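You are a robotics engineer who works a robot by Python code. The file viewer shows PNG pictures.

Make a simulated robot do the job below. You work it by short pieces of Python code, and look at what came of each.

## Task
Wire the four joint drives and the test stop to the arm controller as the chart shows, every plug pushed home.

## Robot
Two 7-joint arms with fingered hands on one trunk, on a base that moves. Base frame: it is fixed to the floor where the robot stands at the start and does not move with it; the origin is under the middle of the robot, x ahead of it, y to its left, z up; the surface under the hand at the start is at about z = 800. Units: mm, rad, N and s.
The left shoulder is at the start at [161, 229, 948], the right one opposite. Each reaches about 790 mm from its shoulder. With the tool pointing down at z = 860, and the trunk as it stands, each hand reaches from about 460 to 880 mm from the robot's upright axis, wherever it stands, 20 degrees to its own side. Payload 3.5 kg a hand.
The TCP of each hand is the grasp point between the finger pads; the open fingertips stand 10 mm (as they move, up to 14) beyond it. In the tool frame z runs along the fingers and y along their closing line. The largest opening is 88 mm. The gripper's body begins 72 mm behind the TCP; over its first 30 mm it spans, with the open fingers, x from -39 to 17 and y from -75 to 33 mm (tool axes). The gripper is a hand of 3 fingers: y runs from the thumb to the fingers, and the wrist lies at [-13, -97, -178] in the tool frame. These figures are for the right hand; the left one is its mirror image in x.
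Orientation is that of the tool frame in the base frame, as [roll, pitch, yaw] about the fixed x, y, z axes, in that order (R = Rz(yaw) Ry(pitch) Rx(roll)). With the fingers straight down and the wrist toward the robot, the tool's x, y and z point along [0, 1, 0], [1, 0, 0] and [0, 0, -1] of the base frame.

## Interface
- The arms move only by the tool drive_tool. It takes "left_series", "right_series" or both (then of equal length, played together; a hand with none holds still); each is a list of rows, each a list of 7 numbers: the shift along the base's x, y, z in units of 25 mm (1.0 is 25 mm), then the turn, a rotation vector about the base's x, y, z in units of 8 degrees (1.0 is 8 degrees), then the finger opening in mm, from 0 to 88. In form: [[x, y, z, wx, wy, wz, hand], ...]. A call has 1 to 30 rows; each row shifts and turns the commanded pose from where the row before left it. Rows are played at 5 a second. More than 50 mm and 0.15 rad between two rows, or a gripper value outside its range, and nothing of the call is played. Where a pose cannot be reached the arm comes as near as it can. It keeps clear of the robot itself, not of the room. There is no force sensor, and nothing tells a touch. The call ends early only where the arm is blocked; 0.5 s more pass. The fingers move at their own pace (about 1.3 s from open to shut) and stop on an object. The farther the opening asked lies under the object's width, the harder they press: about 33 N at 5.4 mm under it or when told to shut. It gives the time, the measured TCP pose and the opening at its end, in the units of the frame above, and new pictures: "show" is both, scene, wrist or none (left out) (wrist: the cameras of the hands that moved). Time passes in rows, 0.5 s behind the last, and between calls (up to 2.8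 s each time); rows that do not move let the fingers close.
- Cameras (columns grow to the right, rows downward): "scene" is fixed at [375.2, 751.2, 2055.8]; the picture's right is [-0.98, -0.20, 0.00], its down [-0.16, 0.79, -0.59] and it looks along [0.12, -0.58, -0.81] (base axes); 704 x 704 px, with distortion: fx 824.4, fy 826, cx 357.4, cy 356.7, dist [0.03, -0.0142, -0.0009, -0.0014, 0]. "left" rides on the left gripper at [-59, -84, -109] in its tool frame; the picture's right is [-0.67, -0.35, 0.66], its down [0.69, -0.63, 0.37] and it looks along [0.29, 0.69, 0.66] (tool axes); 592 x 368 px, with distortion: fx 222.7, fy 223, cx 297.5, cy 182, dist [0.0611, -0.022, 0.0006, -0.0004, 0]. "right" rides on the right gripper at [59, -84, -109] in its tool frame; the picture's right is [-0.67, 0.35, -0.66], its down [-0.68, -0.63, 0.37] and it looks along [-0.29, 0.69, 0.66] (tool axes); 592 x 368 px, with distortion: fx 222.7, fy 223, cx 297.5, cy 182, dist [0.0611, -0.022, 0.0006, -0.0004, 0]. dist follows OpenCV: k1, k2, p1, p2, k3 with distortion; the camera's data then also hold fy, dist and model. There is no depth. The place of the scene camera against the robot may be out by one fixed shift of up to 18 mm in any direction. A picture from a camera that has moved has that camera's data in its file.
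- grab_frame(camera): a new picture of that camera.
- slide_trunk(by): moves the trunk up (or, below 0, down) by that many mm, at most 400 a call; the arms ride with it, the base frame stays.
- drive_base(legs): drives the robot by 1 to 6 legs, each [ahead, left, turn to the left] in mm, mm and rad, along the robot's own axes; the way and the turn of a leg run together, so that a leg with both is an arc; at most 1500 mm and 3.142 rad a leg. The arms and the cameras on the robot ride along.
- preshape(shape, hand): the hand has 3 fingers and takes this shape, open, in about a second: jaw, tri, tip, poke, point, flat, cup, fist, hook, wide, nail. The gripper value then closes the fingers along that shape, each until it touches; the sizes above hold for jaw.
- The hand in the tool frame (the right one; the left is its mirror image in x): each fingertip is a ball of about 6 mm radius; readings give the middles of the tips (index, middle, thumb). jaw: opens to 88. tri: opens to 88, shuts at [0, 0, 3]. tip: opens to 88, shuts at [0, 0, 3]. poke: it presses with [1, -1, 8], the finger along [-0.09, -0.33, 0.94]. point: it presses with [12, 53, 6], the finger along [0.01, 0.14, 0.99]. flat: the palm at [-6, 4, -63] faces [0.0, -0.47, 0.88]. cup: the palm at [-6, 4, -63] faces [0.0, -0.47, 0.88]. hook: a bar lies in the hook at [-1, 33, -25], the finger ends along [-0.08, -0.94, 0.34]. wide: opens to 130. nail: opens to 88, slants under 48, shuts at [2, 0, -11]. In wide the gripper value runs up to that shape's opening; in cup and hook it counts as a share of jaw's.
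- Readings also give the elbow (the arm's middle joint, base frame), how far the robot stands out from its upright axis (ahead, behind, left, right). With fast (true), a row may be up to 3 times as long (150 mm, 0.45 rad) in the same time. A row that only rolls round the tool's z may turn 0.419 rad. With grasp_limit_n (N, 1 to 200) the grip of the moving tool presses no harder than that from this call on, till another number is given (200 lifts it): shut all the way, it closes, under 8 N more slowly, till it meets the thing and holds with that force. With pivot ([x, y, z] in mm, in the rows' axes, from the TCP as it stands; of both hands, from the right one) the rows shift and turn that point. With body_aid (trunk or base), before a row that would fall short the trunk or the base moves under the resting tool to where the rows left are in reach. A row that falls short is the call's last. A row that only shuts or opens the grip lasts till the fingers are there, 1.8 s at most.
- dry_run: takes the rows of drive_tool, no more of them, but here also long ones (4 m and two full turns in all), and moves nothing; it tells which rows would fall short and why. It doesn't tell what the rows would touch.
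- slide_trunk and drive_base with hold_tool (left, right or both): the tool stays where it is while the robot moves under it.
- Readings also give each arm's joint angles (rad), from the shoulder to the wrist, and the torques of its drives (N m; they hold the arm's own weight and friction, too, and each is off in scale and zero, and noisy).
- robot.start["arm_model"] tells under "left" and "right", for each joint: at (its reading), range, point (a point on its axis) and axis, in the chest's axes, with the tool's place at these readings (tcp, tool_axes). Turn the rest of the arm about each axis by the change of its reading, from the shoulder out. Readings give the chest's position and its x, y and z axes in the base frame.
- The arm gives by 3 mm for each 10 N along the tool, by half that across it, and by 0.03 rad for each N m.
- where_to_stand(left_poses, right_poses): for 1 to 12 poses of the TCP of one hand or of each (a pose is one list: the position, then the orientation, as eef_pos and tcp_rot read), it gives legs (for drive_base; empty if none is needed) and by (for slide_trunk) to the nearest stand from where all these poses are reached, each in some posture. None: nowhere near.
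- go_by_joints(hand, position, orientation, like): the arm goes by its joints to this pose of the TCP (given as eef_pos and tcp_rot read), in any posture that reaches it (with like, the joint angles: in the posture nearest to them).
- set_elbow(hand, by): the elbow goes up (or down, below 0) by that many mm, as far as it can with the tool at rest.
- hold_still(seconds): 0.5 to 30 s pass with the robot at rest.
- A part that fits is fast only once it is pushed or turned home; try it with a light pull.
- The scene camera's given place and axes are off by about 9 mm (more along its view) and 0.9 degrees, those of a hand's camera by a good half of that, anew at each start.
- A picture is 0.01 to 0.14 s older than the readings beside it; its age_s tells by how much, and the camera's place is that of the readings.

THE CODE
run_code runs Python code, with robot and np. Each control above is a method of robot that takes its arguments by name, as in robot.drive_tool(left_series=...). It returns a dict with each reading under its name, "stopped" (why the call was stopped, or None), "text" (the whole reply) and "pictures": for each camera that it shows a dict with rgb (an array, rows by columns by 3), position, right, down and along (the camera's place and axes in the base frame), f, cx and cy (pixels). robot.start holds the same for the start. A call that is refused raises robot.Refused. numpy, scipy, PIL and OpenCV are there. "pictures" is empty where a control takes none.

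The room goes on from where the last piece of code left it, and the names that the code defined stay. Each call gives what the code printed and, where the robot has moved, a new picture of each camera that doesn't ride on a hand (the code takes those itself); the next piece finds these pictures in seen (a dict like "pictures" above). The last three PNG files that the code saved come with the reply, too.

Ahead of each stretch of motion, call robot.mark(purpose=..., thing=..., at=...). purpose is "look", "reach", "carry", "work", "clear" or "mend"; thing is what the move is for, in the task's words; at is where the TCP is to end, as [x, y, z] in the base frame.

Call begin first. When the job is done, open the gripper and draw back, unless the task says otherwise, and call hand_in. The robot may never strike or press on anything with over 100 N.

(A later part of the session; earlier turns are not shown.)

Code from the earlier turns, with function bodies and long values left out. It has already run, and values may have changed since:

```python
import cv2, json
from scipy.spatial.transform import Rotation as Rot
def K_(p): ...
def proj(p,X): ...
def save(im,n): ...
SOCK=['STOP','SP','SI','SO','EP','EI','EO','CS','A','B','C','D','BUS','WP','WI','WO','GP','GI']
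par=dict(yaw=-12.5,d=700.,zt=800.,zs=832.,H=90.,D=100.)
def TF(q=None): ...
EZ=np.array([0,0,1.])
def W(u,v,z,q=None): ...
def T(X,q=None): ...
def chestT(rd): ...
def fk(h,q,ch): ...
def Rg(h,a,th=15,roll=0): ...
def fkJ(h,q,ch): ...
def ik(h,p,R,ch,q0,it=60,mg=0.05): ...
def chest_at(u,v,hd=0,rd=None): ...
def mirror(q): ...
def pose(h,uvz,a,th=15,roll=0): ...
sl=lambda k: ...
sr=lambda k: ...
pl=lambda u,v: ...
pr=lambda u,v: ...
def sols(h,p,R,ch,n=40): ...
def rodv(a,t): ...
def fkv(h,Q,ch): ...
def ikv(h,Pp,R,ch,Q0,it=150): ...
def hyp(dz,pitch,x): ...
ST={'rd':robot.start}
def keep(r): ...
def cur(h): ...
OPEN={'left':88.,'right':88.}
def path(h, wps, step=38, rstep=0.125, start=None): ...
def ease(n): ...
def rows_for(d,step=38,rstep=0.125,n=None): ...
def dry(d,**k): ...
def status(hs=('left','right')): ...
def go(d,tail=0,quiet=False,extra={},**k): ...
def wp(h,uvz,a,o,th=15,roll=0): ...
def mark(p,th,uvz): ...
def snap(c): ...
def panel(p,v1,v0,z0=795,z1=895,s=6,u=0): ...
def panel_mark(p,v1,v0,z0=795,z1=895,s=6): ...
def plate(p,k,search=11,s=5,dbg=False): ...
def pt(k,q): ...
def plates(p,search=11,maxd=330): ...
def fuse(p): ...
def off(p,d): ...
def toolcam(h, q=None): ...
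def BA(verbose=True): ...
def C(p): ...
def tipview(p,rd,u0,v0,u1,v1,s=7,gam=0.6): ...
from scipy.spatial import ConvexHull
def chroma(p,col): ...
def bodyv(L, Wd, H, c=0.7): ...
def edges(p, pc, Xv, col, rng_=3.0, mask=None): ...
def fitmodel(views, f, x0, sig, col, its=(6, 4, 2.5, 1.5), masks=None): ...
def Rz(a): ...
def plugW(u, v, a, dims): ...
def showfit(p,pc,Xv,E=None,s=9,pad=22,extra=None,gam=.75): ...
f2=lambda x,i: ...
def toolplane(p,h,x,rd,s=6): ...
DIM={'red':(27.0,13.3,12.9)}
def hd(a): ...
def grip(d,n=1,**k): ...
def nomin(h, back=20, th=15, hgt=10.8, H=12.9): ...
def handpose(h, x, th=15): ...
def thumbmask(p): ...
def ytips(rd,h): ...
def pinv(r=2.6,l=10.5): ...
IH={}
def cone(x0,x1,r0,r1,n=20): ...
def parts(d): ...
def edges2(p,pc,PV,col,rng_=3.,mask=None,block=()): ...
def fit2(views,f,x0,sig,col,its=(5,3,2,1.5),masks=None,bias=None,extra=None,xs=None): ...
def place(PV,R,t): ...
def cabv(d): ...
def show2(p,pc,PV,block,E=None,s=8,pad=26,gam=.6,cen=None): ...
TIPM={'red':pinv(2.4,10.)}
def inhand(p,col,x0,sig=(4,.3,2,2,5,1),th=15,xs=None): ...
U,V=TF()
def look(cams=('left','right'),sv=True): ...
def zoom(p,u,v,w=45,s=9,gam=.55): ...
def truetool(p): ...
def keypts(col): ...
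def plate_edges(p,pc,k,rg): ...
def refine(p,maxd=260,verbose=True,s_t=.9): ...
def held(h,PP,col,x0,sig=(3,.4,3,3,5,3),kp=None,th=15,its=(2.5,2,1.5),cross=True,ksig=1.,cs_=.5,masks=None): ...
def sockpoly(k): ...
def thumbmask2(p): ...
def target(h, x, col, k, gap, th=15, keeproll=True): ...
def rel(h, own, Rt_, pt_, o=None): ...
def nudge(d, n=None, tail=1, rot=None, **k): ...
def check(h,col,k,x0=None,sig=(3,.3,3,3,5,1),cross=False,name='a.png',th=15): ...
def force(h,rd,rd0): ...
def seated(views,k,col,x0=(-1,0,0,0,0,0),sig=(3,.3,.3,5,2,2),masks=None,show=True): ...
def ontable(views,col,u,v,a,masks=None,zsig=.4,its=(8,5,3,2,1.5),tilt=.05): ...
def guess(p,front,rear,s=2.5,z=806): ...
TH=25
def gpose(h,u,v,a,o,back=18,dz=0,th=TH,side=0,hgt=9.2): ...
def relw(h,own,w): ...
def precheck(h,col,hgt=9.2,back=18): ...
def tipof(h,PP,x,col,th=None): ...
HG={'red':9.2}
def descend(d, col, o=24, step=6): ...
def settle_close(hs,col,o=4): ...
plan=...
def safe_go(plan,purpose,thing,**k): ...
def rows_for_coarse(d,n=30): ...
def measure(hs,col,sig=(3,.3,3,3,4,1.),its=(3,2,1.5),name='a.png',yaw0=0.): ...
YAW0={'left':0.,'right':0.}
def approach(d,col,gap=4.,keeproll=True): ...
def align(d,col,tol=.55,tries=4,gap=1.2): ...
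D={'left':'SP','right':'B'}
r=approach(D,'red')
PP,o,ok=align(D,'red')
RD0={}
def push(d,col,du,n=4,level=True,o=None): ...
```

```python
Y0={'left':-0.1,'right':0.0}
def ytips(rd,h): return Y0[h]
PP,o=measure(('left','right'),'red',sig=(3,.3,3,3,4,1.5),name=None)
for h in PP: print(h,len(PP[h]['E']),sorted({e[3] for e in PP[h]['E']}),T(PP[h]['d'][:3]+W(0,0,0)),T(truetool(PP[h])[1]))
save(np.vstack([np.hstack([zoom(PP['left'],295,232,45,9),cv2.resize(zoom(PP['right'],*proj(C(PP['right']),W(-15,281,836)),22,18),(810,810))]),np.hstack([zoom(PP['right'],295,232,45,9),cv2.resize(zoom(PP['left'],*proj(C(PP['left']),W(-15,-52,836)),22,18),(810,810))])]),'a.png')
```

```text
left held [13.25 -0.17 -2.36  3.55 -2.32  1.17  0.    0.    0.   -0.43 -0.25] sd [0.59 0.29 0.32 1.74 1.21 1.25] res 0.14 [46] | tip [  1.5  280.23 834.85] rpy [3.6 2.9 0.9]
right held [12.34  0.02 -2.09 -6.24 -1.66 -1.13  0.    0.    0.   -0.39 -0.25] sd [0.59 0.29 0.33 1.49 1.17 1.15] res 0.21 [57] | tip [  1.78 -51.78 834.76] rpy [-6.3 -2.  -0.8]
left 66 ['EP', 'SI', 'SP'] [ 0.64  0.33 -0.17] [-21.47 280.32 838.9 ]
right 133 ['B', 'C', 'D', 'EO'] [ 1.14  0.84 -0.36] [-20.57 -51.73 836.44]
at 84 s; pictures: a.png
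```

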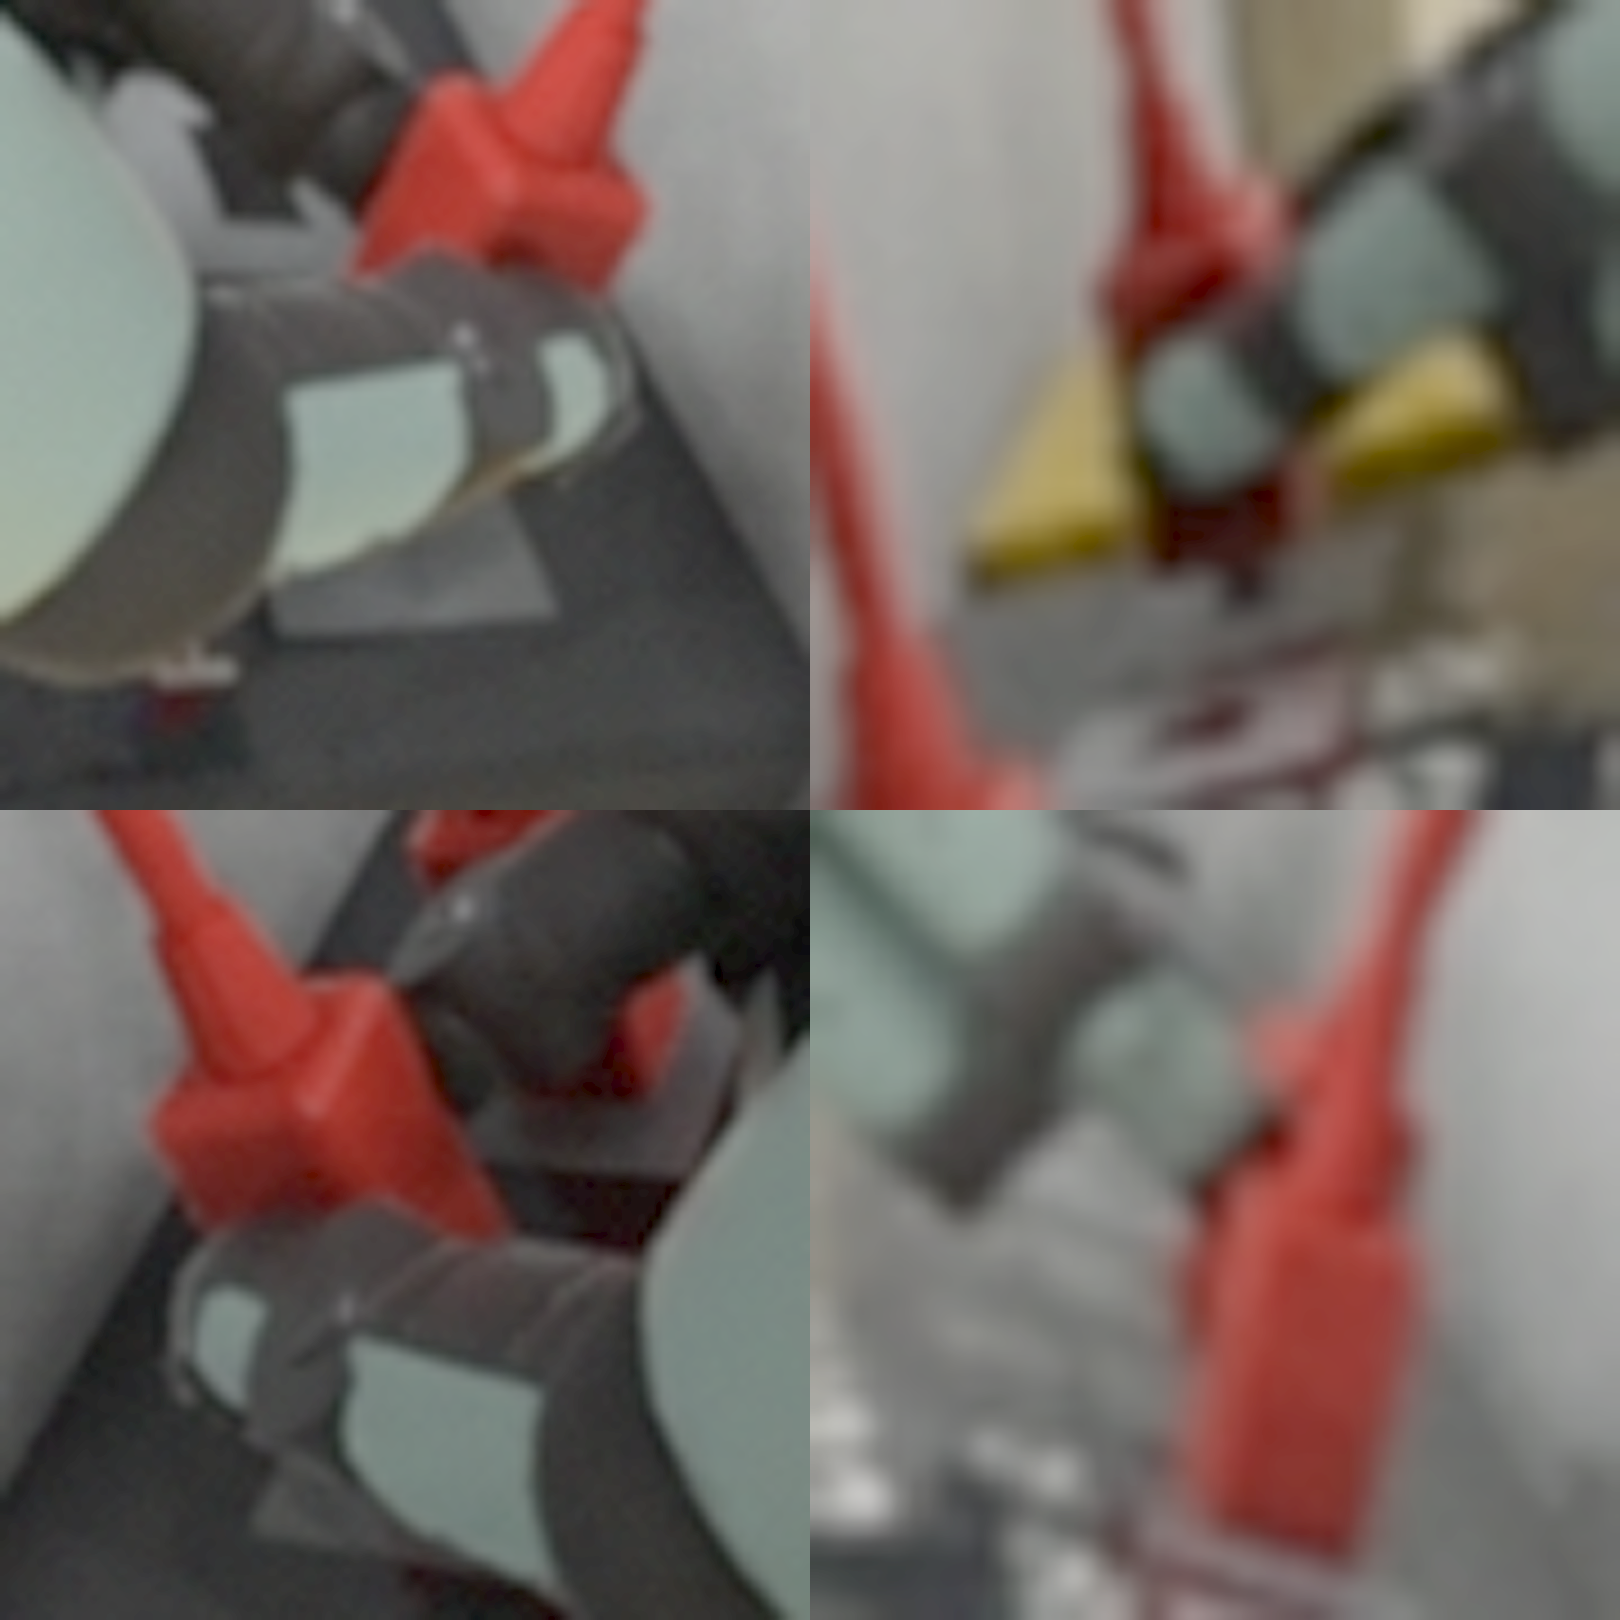

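```python
PP,o=push(D,'red',5,n=3,o=o)
```

```text
left asked [ 5.   0.  -1.7] read [ 2.35  0.05 -2.1 ] open 7.6 tips [-1.0, 10.0, 4.3] [-2.5, -9.2, 1.5] tq [17.44, 6.52, 6.4, -2.41, -0.58, 2.3, -0.45]
right asked [5.   0.   0.33] read [3.65 1.09 2.6 ] open 6.8 tips [1.4, 9.3, 3.9] [3.5, -7.9, 1.6] tq [24.2, 9.57, 9.62, -1.25, -1.94, 1.14, -0.31]
   force left [17.   1.5 -1.4]
   force right [12.2 -3.2  2.8]
left held [11.98 -0.16 -2.12  3.61 -3.59  1.12  0.    0.    0.   -0.4  -0.25] sd [0.57 0.29 0.31 1.73 1.2  1.25] res 0.14 [52] | tip [  2.64 279.83 834.49] rpy [3.7 1.6 0.6]
right held [10.21  0.09 -3.14 -4.18  3.36 -2.89  0.    0.    0.   -0.42 -0.25] sd [0.6  0.29 0.33 1.51 1.02 1.19] res 0.2 [55] | tip [  1.55 -51.28 834.26] rpy [-4.3  3.1 -2.4]
at 85 s; pictures: scene, a.png
```

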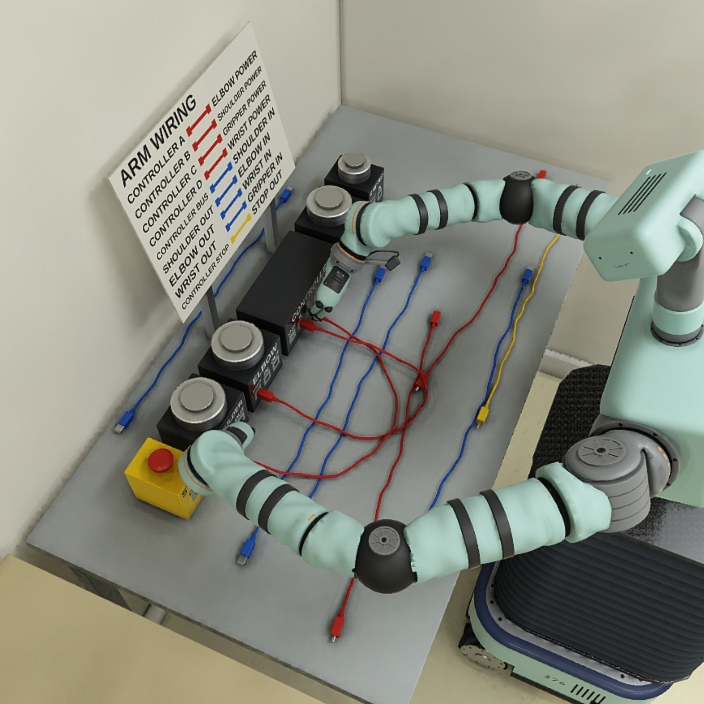

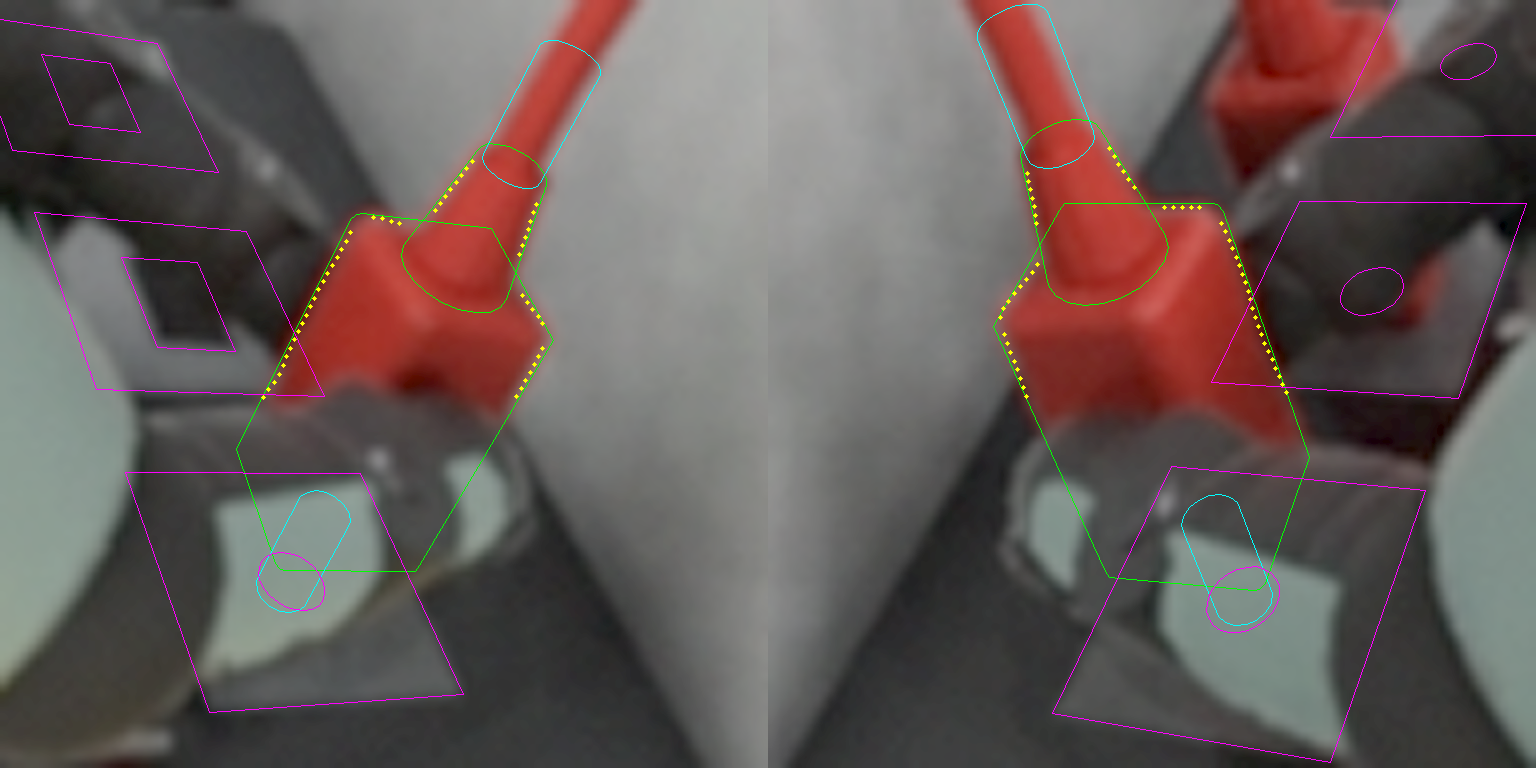

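```python
mark('mend','red plugs at SHOULDER POWER and CONTROLLER B',(-26,281,838))
r=nudge({'left':(-11.5,0,1.8),'right':(-11,0,0.3)},n=3)
for h in D: print('   force',h,force(h,r,RD0[h]))
PP,o=measure(('left','right'),'red',sig=(3,.3,3,3,4,1.5))
def crossview(PP,h,k,col,s=16,w=24):
    oh='right' if h=='left' else 'left'; p=PP[oh]; pc=C(p); R0,t0=truetool(PP[h]); R,t=handpose(h,IH[h],TH); R,t=R0@R,R0@t+t0
    c=proj(pc,W(-15,par['v_'+k],836)); u0,v0=max(int(c[0]-w),0),max(int(c[1]-w),0); im=zoom(p,c[0],c[1],w,s); raw=im.copy()
    tr=lambda a:np.round((np.array(a)-[u0,v0]+.5)*s-.5).astype(np.int32)
    for X in place(parts(DIM[col])+[TIPM[col]],R,t): w_=proj(pc,X); cv2.polylines(im,[tr(w_[ConvexHull(w_).vertices])],True,(0,255,0),1)
    for kk in SOCK:
        for poly in sockpoly(kk):
            w_=proj(pc,poly)
            if np.abs(w_-c).max()<100: cv2.polylines(im,[tr(w_)],True,(255,0,255),1)
    return np.hstack([raw,im])
save(np.vstack([crossview(PP,'left','SP','red'),crossview(PP,'right','B','red')]),'b.png')
```

```text
left asked [-11.5   0.    1.8] read [-5.25  2.13  2.5 ] open 7.1 tips [-1.0, 10.0, 4.3] [0.7, -10.0, 1.9] tq [13.26, 4.94, 4.69, 1.75, 0.77, -0.1, 0.05]
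right asked [-11.    0.    0.3] read [-3.79 -0.92 -1.6 ] open 5.5 tips [1.4, 9.3, 3.9] [-0.5, -10.0, 2.7] tq [20.54, 4.74, 6.94, 2.74, 0.42, 0.46, 0.06]
   force left [-2.4 -2.1  0.3]
   force right [-3.2 -0.8  1.1]
left held [16.41 -0.07 -0.45  6.46 -7.11 -1.24  0.    0.    0.   -0.38 -0.25] sd [0.57 0.29 0.34 1.73 1.33 1.21] res 0.16 [49] | tip [  3.27 281.34 835.68] rpy [ 6.2 -2.  -1.3]
right held [14.71 -0.05 -1.53 -4.9  -1.3   0.6   0.    0.    0.   -0.33 -0.25] sd [0.64 0.29 0.32 1.51 1.19 1.16] res 0.19 [56] | tip [  1.85 -52.06 835.01] rpy [-5.  -1.7  0.8]
at 87 s; pictures: scene, a.png, b.png
```

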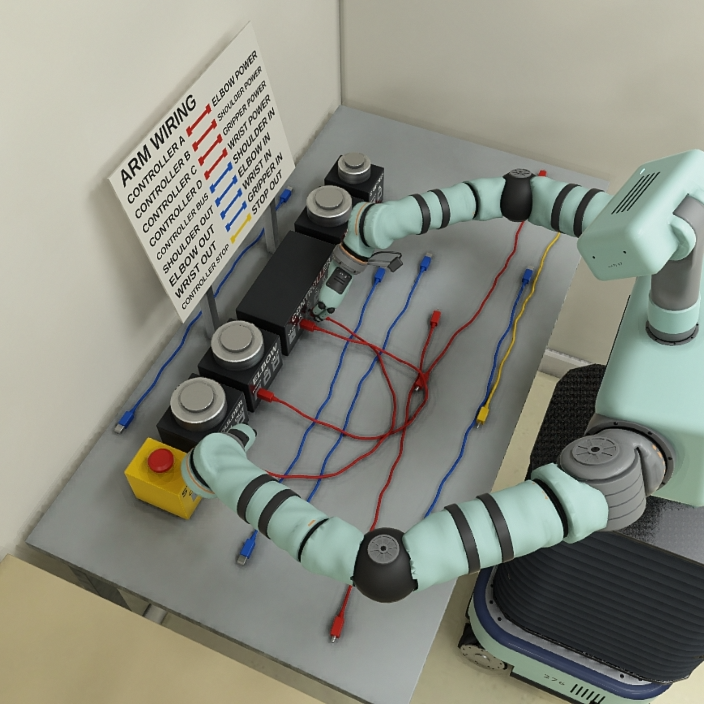

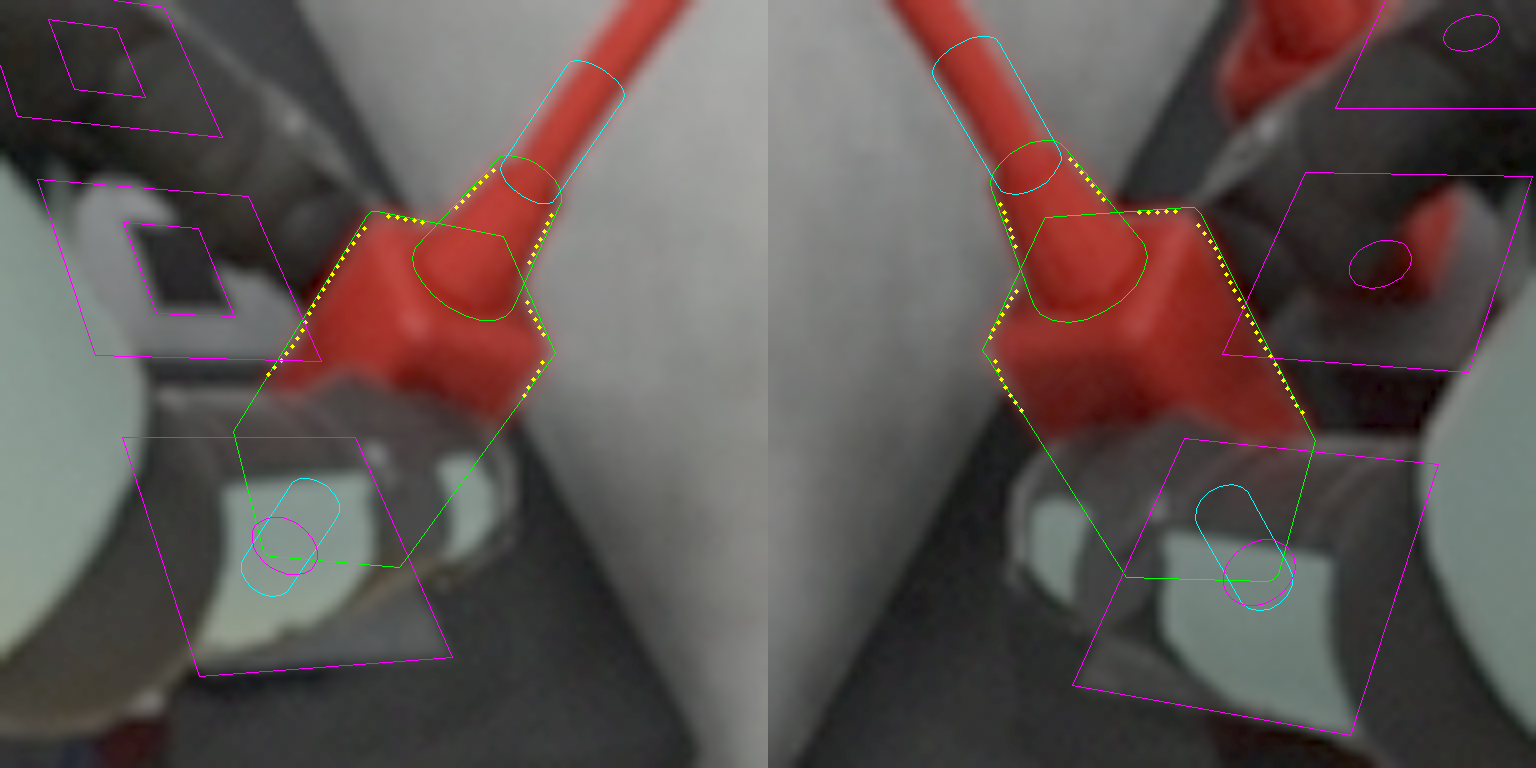

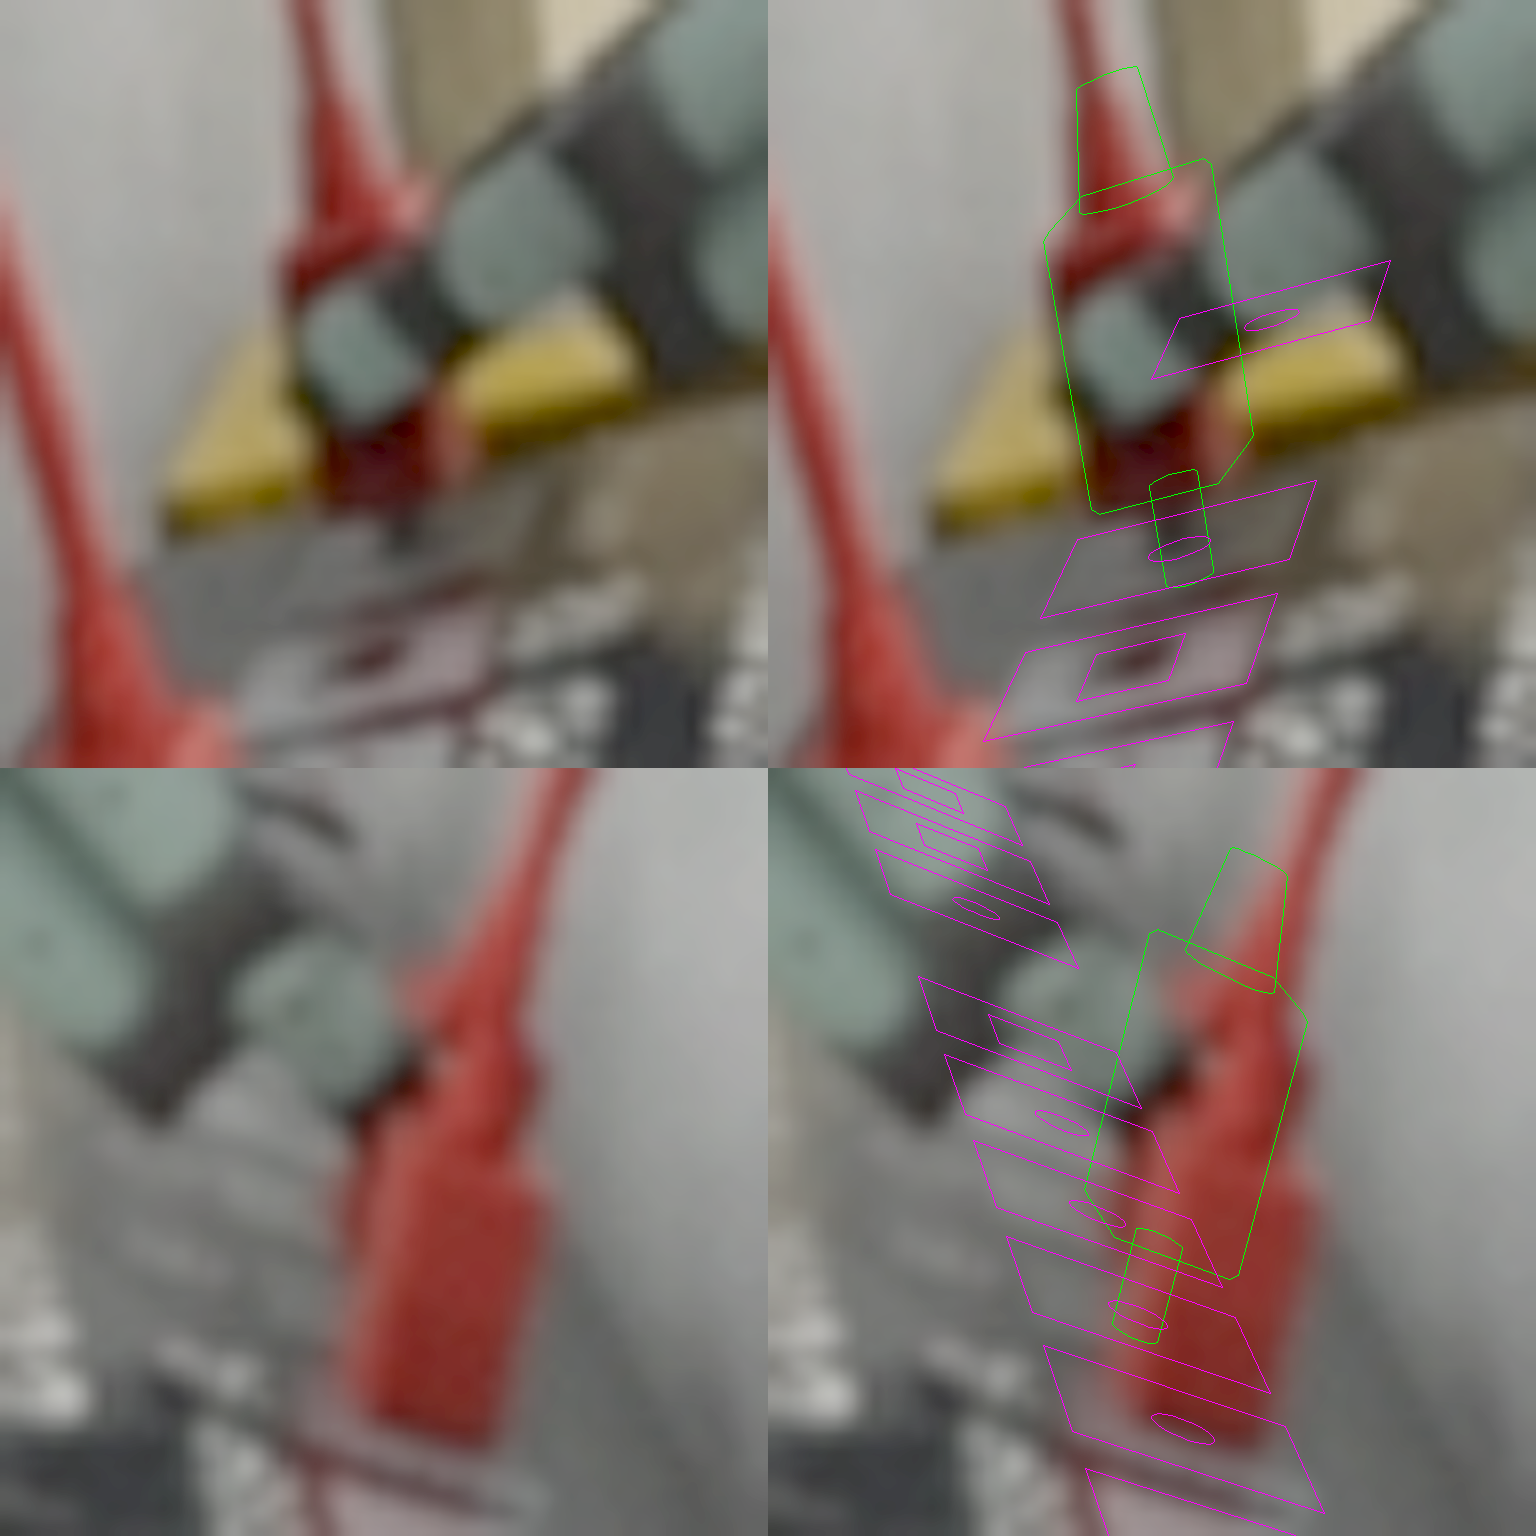

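```python
def push(d,col,du,n=4,dz=None,yaw=0.,dv=None):
    cor={h:(du,(dv or {}).get(h,0),(dz or {}).get(h,0)) for h in d}; rot={h:(0,0,yaw*(1 if h=='right' else -1)) for h in d}
    r=nudge(cor,n=n,rot=rot)
    for h in d: print('   force',h,force(h,r,RD0[h]))
    return measure(tuple(d),col,sig=(3,.3,3,3,4,3))
mark('work','red plugs into SHOULDER POWER and CONTROLLER B',(-15,281,838))
PP,o=push(D,'red',11,n=5,dz={'left':.3,'right':.3},yaw=4.)
```

```text
left asked [11.   0.   0.3] read [ 6.86 -1.12 -0.5 ] open 7.6 tips [-1.0, 10.0, 4.3] [-2.3, -9.6, 1.3] tq [16.47, 5.9, 5.55, -0.25, 0.28, 1.19, -0.29]
right asked [11.   0.   0.3] read [3.93 0.75 2.2 ] open 6.1 tips [1.7, 9.1, 4.0] [5.0, -9.4, 2.3] tq [25.23, 7.99, 9.5, -0.51, -1.77, 1.6, -0.32]
   force left [ 7.6 -0.6  0.5]
   force right [13.5 -0.5  2.3]
left held [14.75 -0.08 -2.55  5.5  -5.1   1.04  0.    0.    0.   -0.23 -0.25] sd [0.73 0.29 0.34 1.71 1.74 1.77] res 0.12 [49] | tip [  8.3  279.38 834.36] rpy [ 5.3  0.3 -3.1]
right held [11.22  0.02 -3.8  -3.02  1.83 -5.81  0.    0.    0.   -0.27 -0.25] sd [0.72 0.29 0.33 1.57 1.37 1.65] res 0.17 [56] | tip [  3.08 -50.56 833.64] rpy [-3.1  1.7 -1.2]
at 88 s; pictures: scene, a.png
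```

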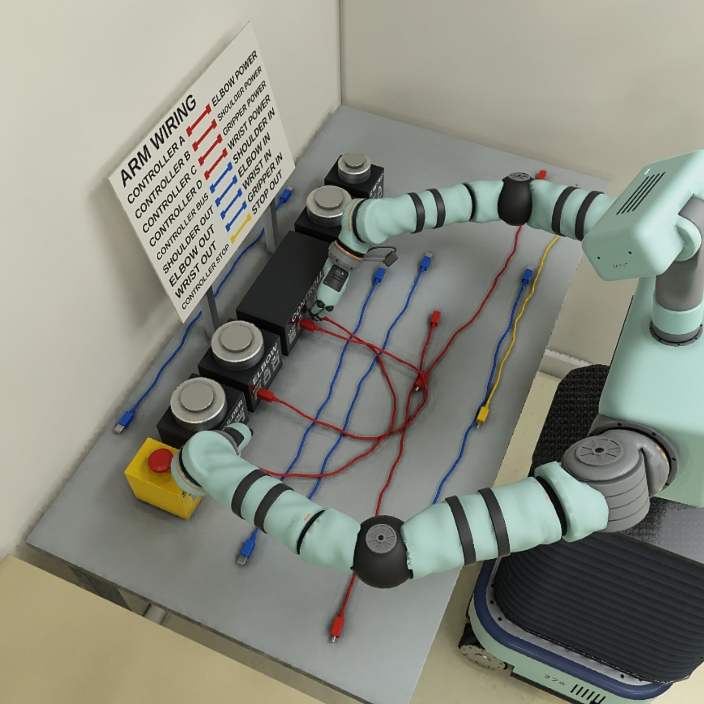

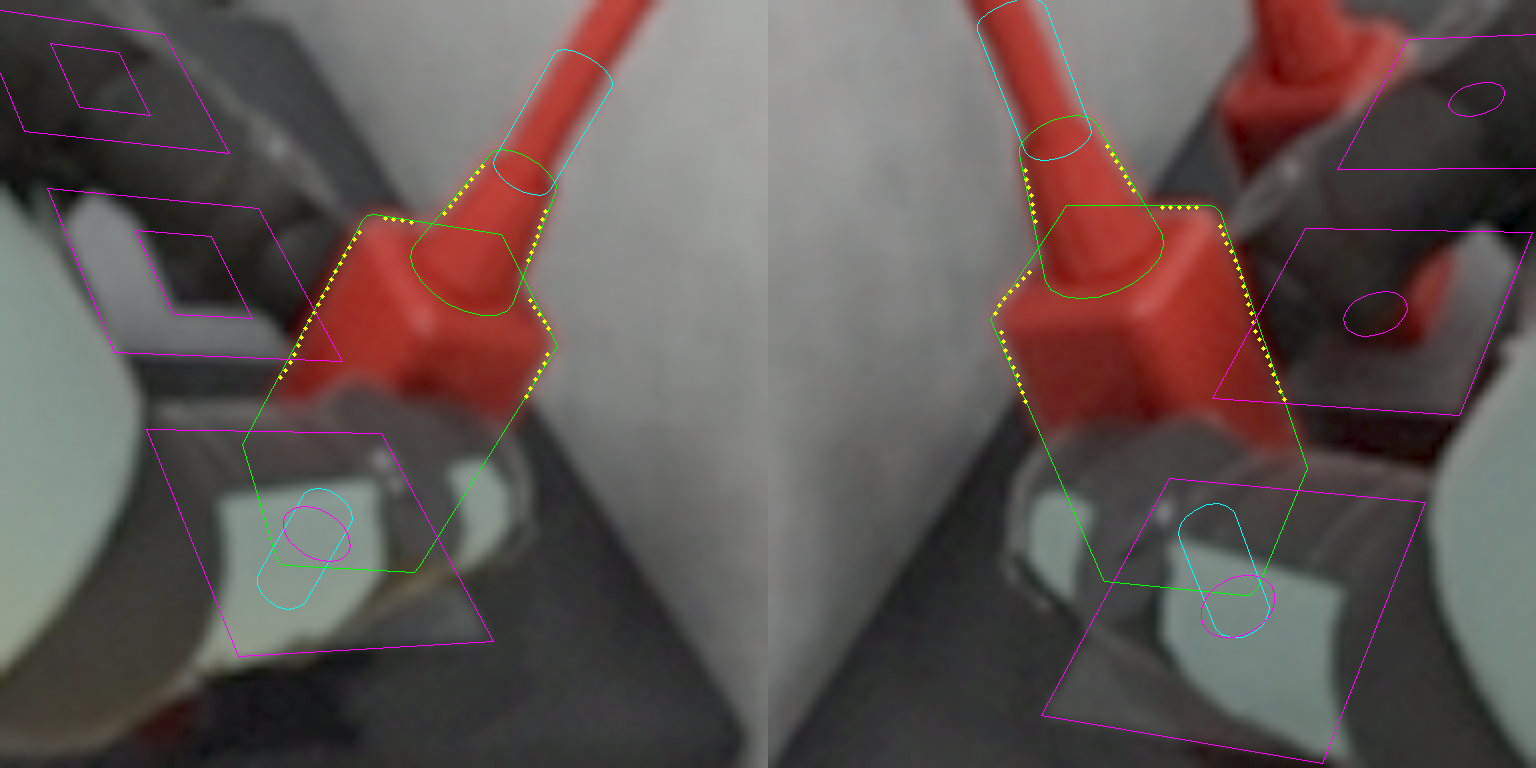

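```python
def engaged(h,PP,col,k,x0=None,show=True):
    own=PP[h]; Rt_,tt=truetool(own); d=DIM[col]; K=keypts(col); L=K['tip'][0]
    def wpose(x): R,t=handpose(h,x,TH); return Rt_@R,Rt_@t+tt
    def f(x,i): R,t=wpose(x); return C(own),place(parts(d),R,t),place([cabv(d),TIPM[col]],R,t)
    def ex(x):
        R,t=wpose(x); a=T(t); b=T(t+R[:,0]*L); s=np.clip((0.5-a[0])/(b[0]-a[0]),0,1); c=a+s*(b-a)
        yp=x[1]-x[0]*np.radians(x[5])
        return np.array([(c[1]-par['v_'+k])/.25,(c[2]-par['zs'])/.25,(yp-Y0[h])/.45])
    x0=np.r_[IH[h] if x0 is None else x0,-.3]
    x,E,e,sd=fit2([own],f,x0,[4,3,3,3,5,5,.2],col,its=(3,2,1.5),extra=ex,bias=lambda x,i:x[6],masks=[thumbmask2(own)])
    R,t=wpose(x); ang=Rot.from_matrix(Rz(-par['yaw'])@R).as_euler('xyz',degrees=True); ff=T(t)[0]
    print(h,k,'engaged: face u %.2f (+-%.2f)'%(ff,sd[0]),'rpy',ang.round(1),'in hand',x[:6].round(1),'strain',ex(x).round(1),'res',round(e,2),'tcp',T(tt).round(1))
    IH[h]=x[:6]; return ff,ang,show2(own,*f(x,0),E[0])
for h,k in D.items(): engaged(h,PP,'red',k)
```

```text
left SP engaged: face u -1.82 (+-0.48) rpy [ 5.1 -1.1 -1.3] in hand [14.5  0.8 -1.8  5.2 -6.5  2.8] strain [-0.6  0.4  0.5] res 0.12 tcp [-16.1 281.  838.3]
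right B engaged: face u -7.40 (+-0.50) rpy [-3.4  0.  -3.3] in hand [10.6 -1.3 -2.7 -3.4  0.1 -7.9] strain [-0.1 -0.   0.4] res 0.16 tcp [-18.1 -51.3 837.7]
at 88 s; pictures: none, as the robot has not moved
```

```python
def shove(cor,col,d,rot=None,n=3):
    r=nudge(cor,n=n,rot=rot); PP=look(tuple(cor),sv=False); out={}; ims=[]
    for h in cor:
        refine(PP[h],verbose=False); F=force(h,r,RD0[h]); print('   force',h,F); ff,ang,im=engaged(h,PP,col,d[h]); out[h]=(ff,ang,F); ims.append(im)
    save(np.hstack(ims),'a.png'); return out
o=shove({'left':(5,0,0),'right':(0,-1.5,-1.2)},'red',D)
```

```text
left asked [5 0 0] read [ 1.72 -0.3   0.7 ] open 7.5 tips [-1.0, 10.0, 4.3] [-2.3, -9.6, 1.3] tq [17.61, 5.74, 5.91, -0.83, -0.13, 2.31, -0.48]
right asked [ 0.  -1.5 -1.2] read [-1.08 -1.08 -0.4 ] open 6.7 tips [1.1, 9.7, 3.6] [3.1, -9.0, 1.5] tq [23.39, 8.32, 8.98, -0.65, -1.65, 1.12, -0.29]
   force left [16.5 -0.8 -1.7]
left SP engaged: face u -0.86 (+-0.50) rpy [ 4.3  1.  -0.7] in hand [13.3  0.9 -2.5  4.2 -4.5  3.6] strain [-0.9  1.   0.3] res 0.13 tcp [-13.9 280.9 839.2]
   force right [10.9 -2.4  1.4]
right B engaged: face u -6.92 (+-0.54) rpy [-4.7 -0.6  0.7] in hand [11.1 -0.4 -2.3 -4.8 -0.5 -4. ] strain [-0.3  0.1  0.9] res 0.19 tcp [-18.  -52.8 837.3]
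at 90 s; pictures: scene, a.png
```

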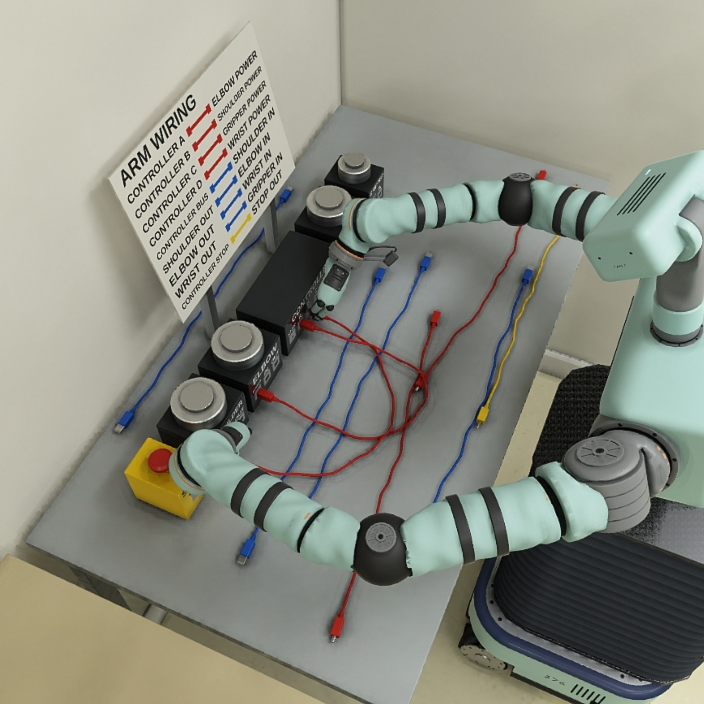

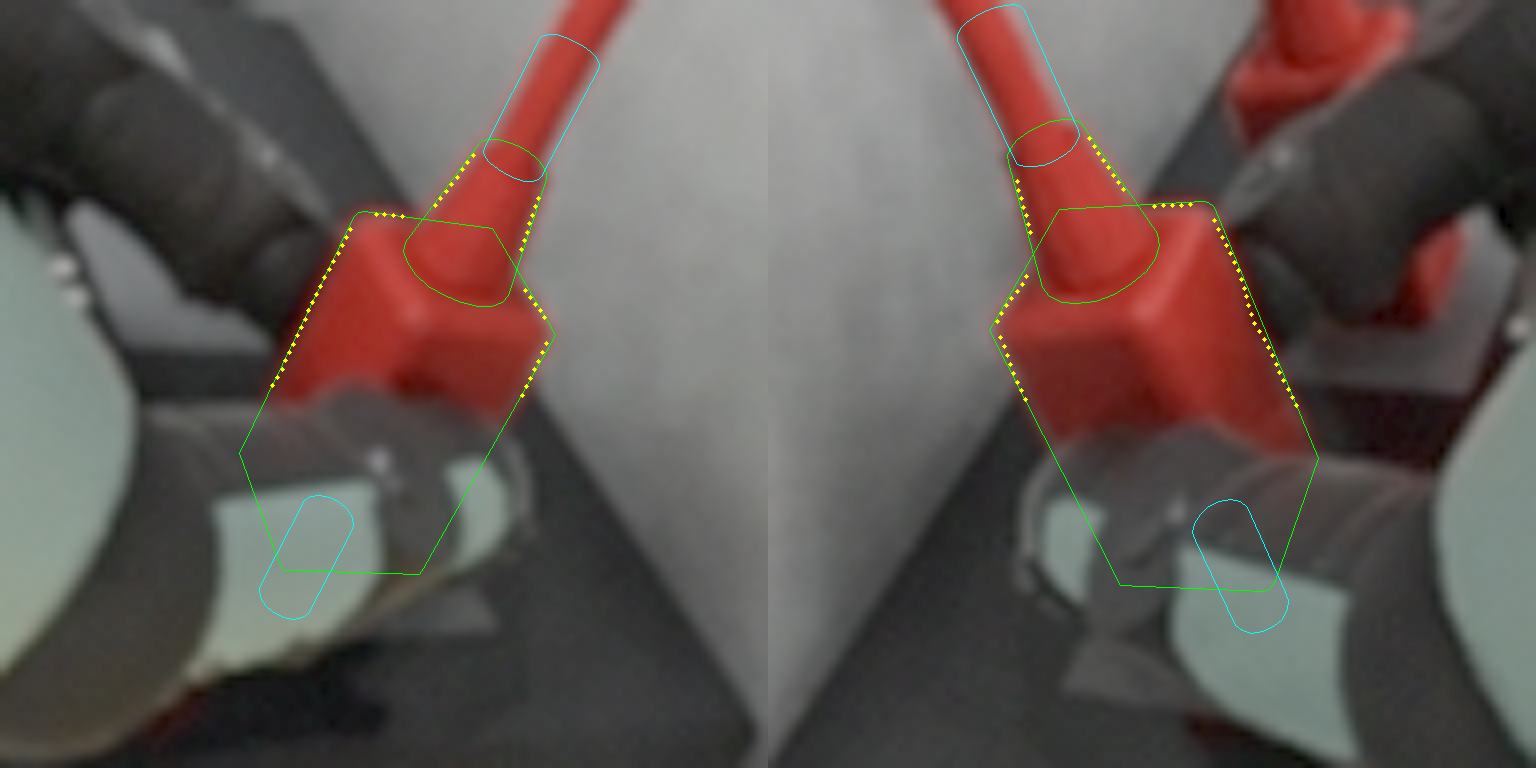

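```python
def rock(cor,amp=1.0,n=8,rot=None,hs=None):
    # push by cor while circling slightly across the push
    U,V=TF(); ser={}; t=np.arange(n+1)/n
    for h,c in cor.items():
        a=amp*(h in (hs or cor))*np.r_[0,np.ones(n-1),0]; ph=2*np.pi*np.arange(n+1)/4
        X=np.outer(t,c)+np.c_[0*t,a*np.cos(ph),a*np.sin(ph)]; dX=np.diff(X,axis=0); w=np.zeros(3) if not rot or h not in rot else (U*rot[h][0]+V*rot[h][1]+EZ*rot[h][2])/8/n
        ser[h+'_series']=[[*map(float,(U*x[0]+V*x[1]+EZ*x[2])/25),*map(float,w),OPEN[h]] for x in dX]+[[0,0,0,0,0,0,OPEN[h]]]
    return keep(robot.drive_tool(**ser))
def state(d,col):
    PP=look(tuple(d),sv=False); out={}; ims=[]
    for h in d:
        refine(PP[h],verbose=False); F=force(h,ST['rd'],RD0[h]); print('   force',h,F,'open',ST['rd'][h+'_gripper_width']); ff,ang,im=engaged(h,PP,col,d[h]); out[h]=(ff,ang,F); ims.append(im)
    save(np.hstack(ims),'a.png'); return out
r=rock({'left':(-11,0,0),'right':(6,0,-.6)},amp=1.2,hs=['right'],rot={'left':(0,0,4)})
o=state(D,'red')
```

```text
force left [-5.3 -2.   1.4] open 6.7
left SP engaged: face u -0.29 (+-0.54) rpy [ 7.2  0.  -2.2] in hand [18.5 -0.6 -1.9  7.4 -5.1 -2.1] strain [-0.9  1.   0.5] res 0.21 tcp [-18.5 281.4 838.9]
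   force right [17.6  2.8 -5.9] open 7.5
right B engaged: face u -2.09 (+-0.58) rpy [-5.1  0.8  1.5] in hand [10.3 -0.3 -2.5 -5.1  0.8 -3.2] strain [-0.4  0.1  0.7] res 0.15 tcp [-12.3 -52.9 837.6]
at 92 s; pictures: scene, a.png
```

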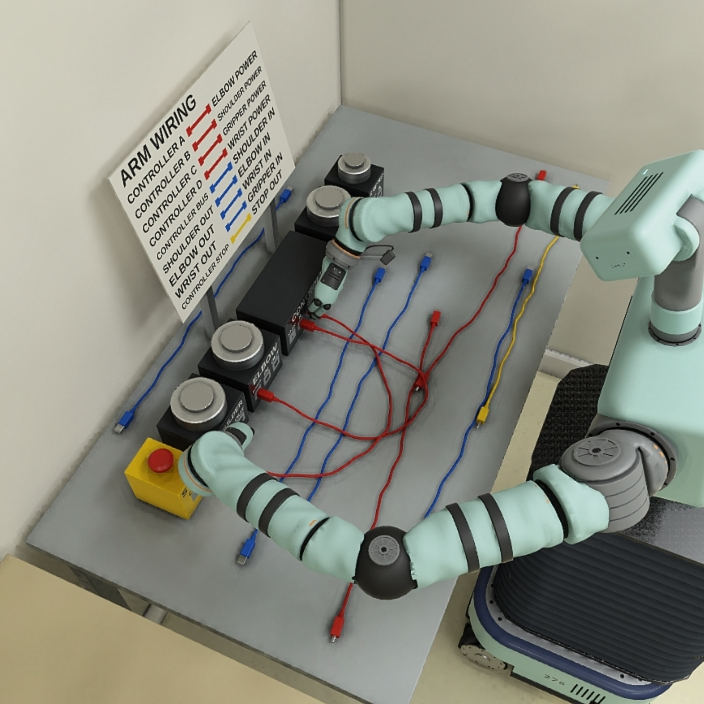

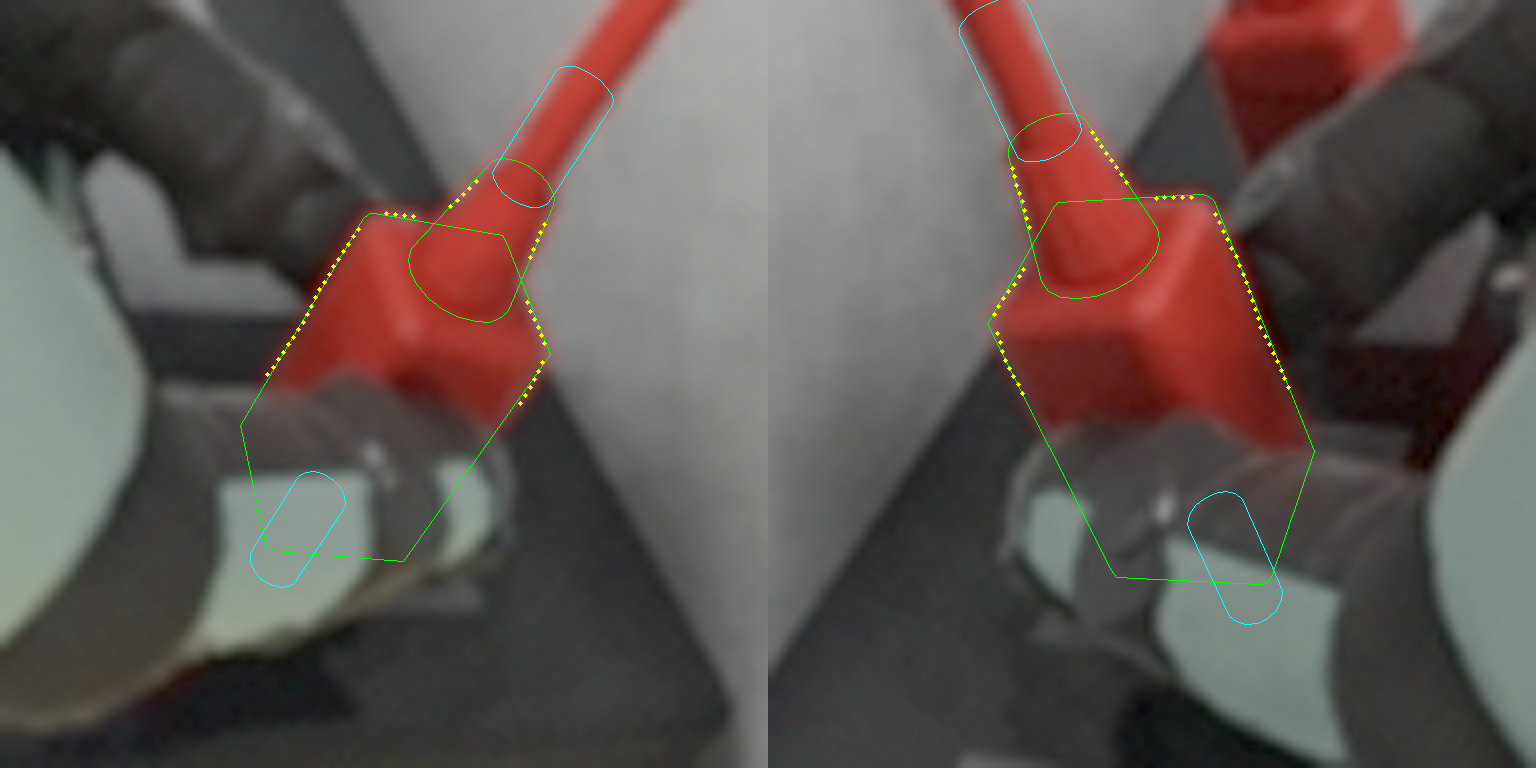

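```python
r=rock({'right':(3,0,.3)},amp=.7,n=4)
o=state({'right':'B'},'red')
r=nudge({'right':(-12,0,0)},rot={'right':(0,0,-4)},n=3)
o=state({'right':'B'},'red')
```

```text
force right [19.   0.8 -3.5] open 7.5
right B engaged: face u -2.71 (+-0.61) rpy [-3.   2.5  2.4] in hand [ 7.4  0.  -3.1 -3.   2.6 -2.3] strain [-0.5 -0.   0.7] res 0.12 tcp [-10.1 -53.  838.3]
right asked [-12   0   0] read [-4.46  0.57 -3.1 ] open 7.0 tips [0.8, 8.9, 2.9] [2.5, -10.6, 1.7] tq [16.73, 2.08, 4.6, 3.32, 1.21, -0.11, 0.19]
   force right [-8.1  0.9 -4.1] open 7.0
right B engaged: face u -3.10 (+-0.64) rpy [-3.6 -1.4  1.9] in hand [11.6  0.4 -1.7 -3.5 -0.9  1.3] strain [-0.3  0.   0.3] res 0.18 tcp [-14.7 -52.9 836.6]
at 95 s; pictures: scene, a.png
```

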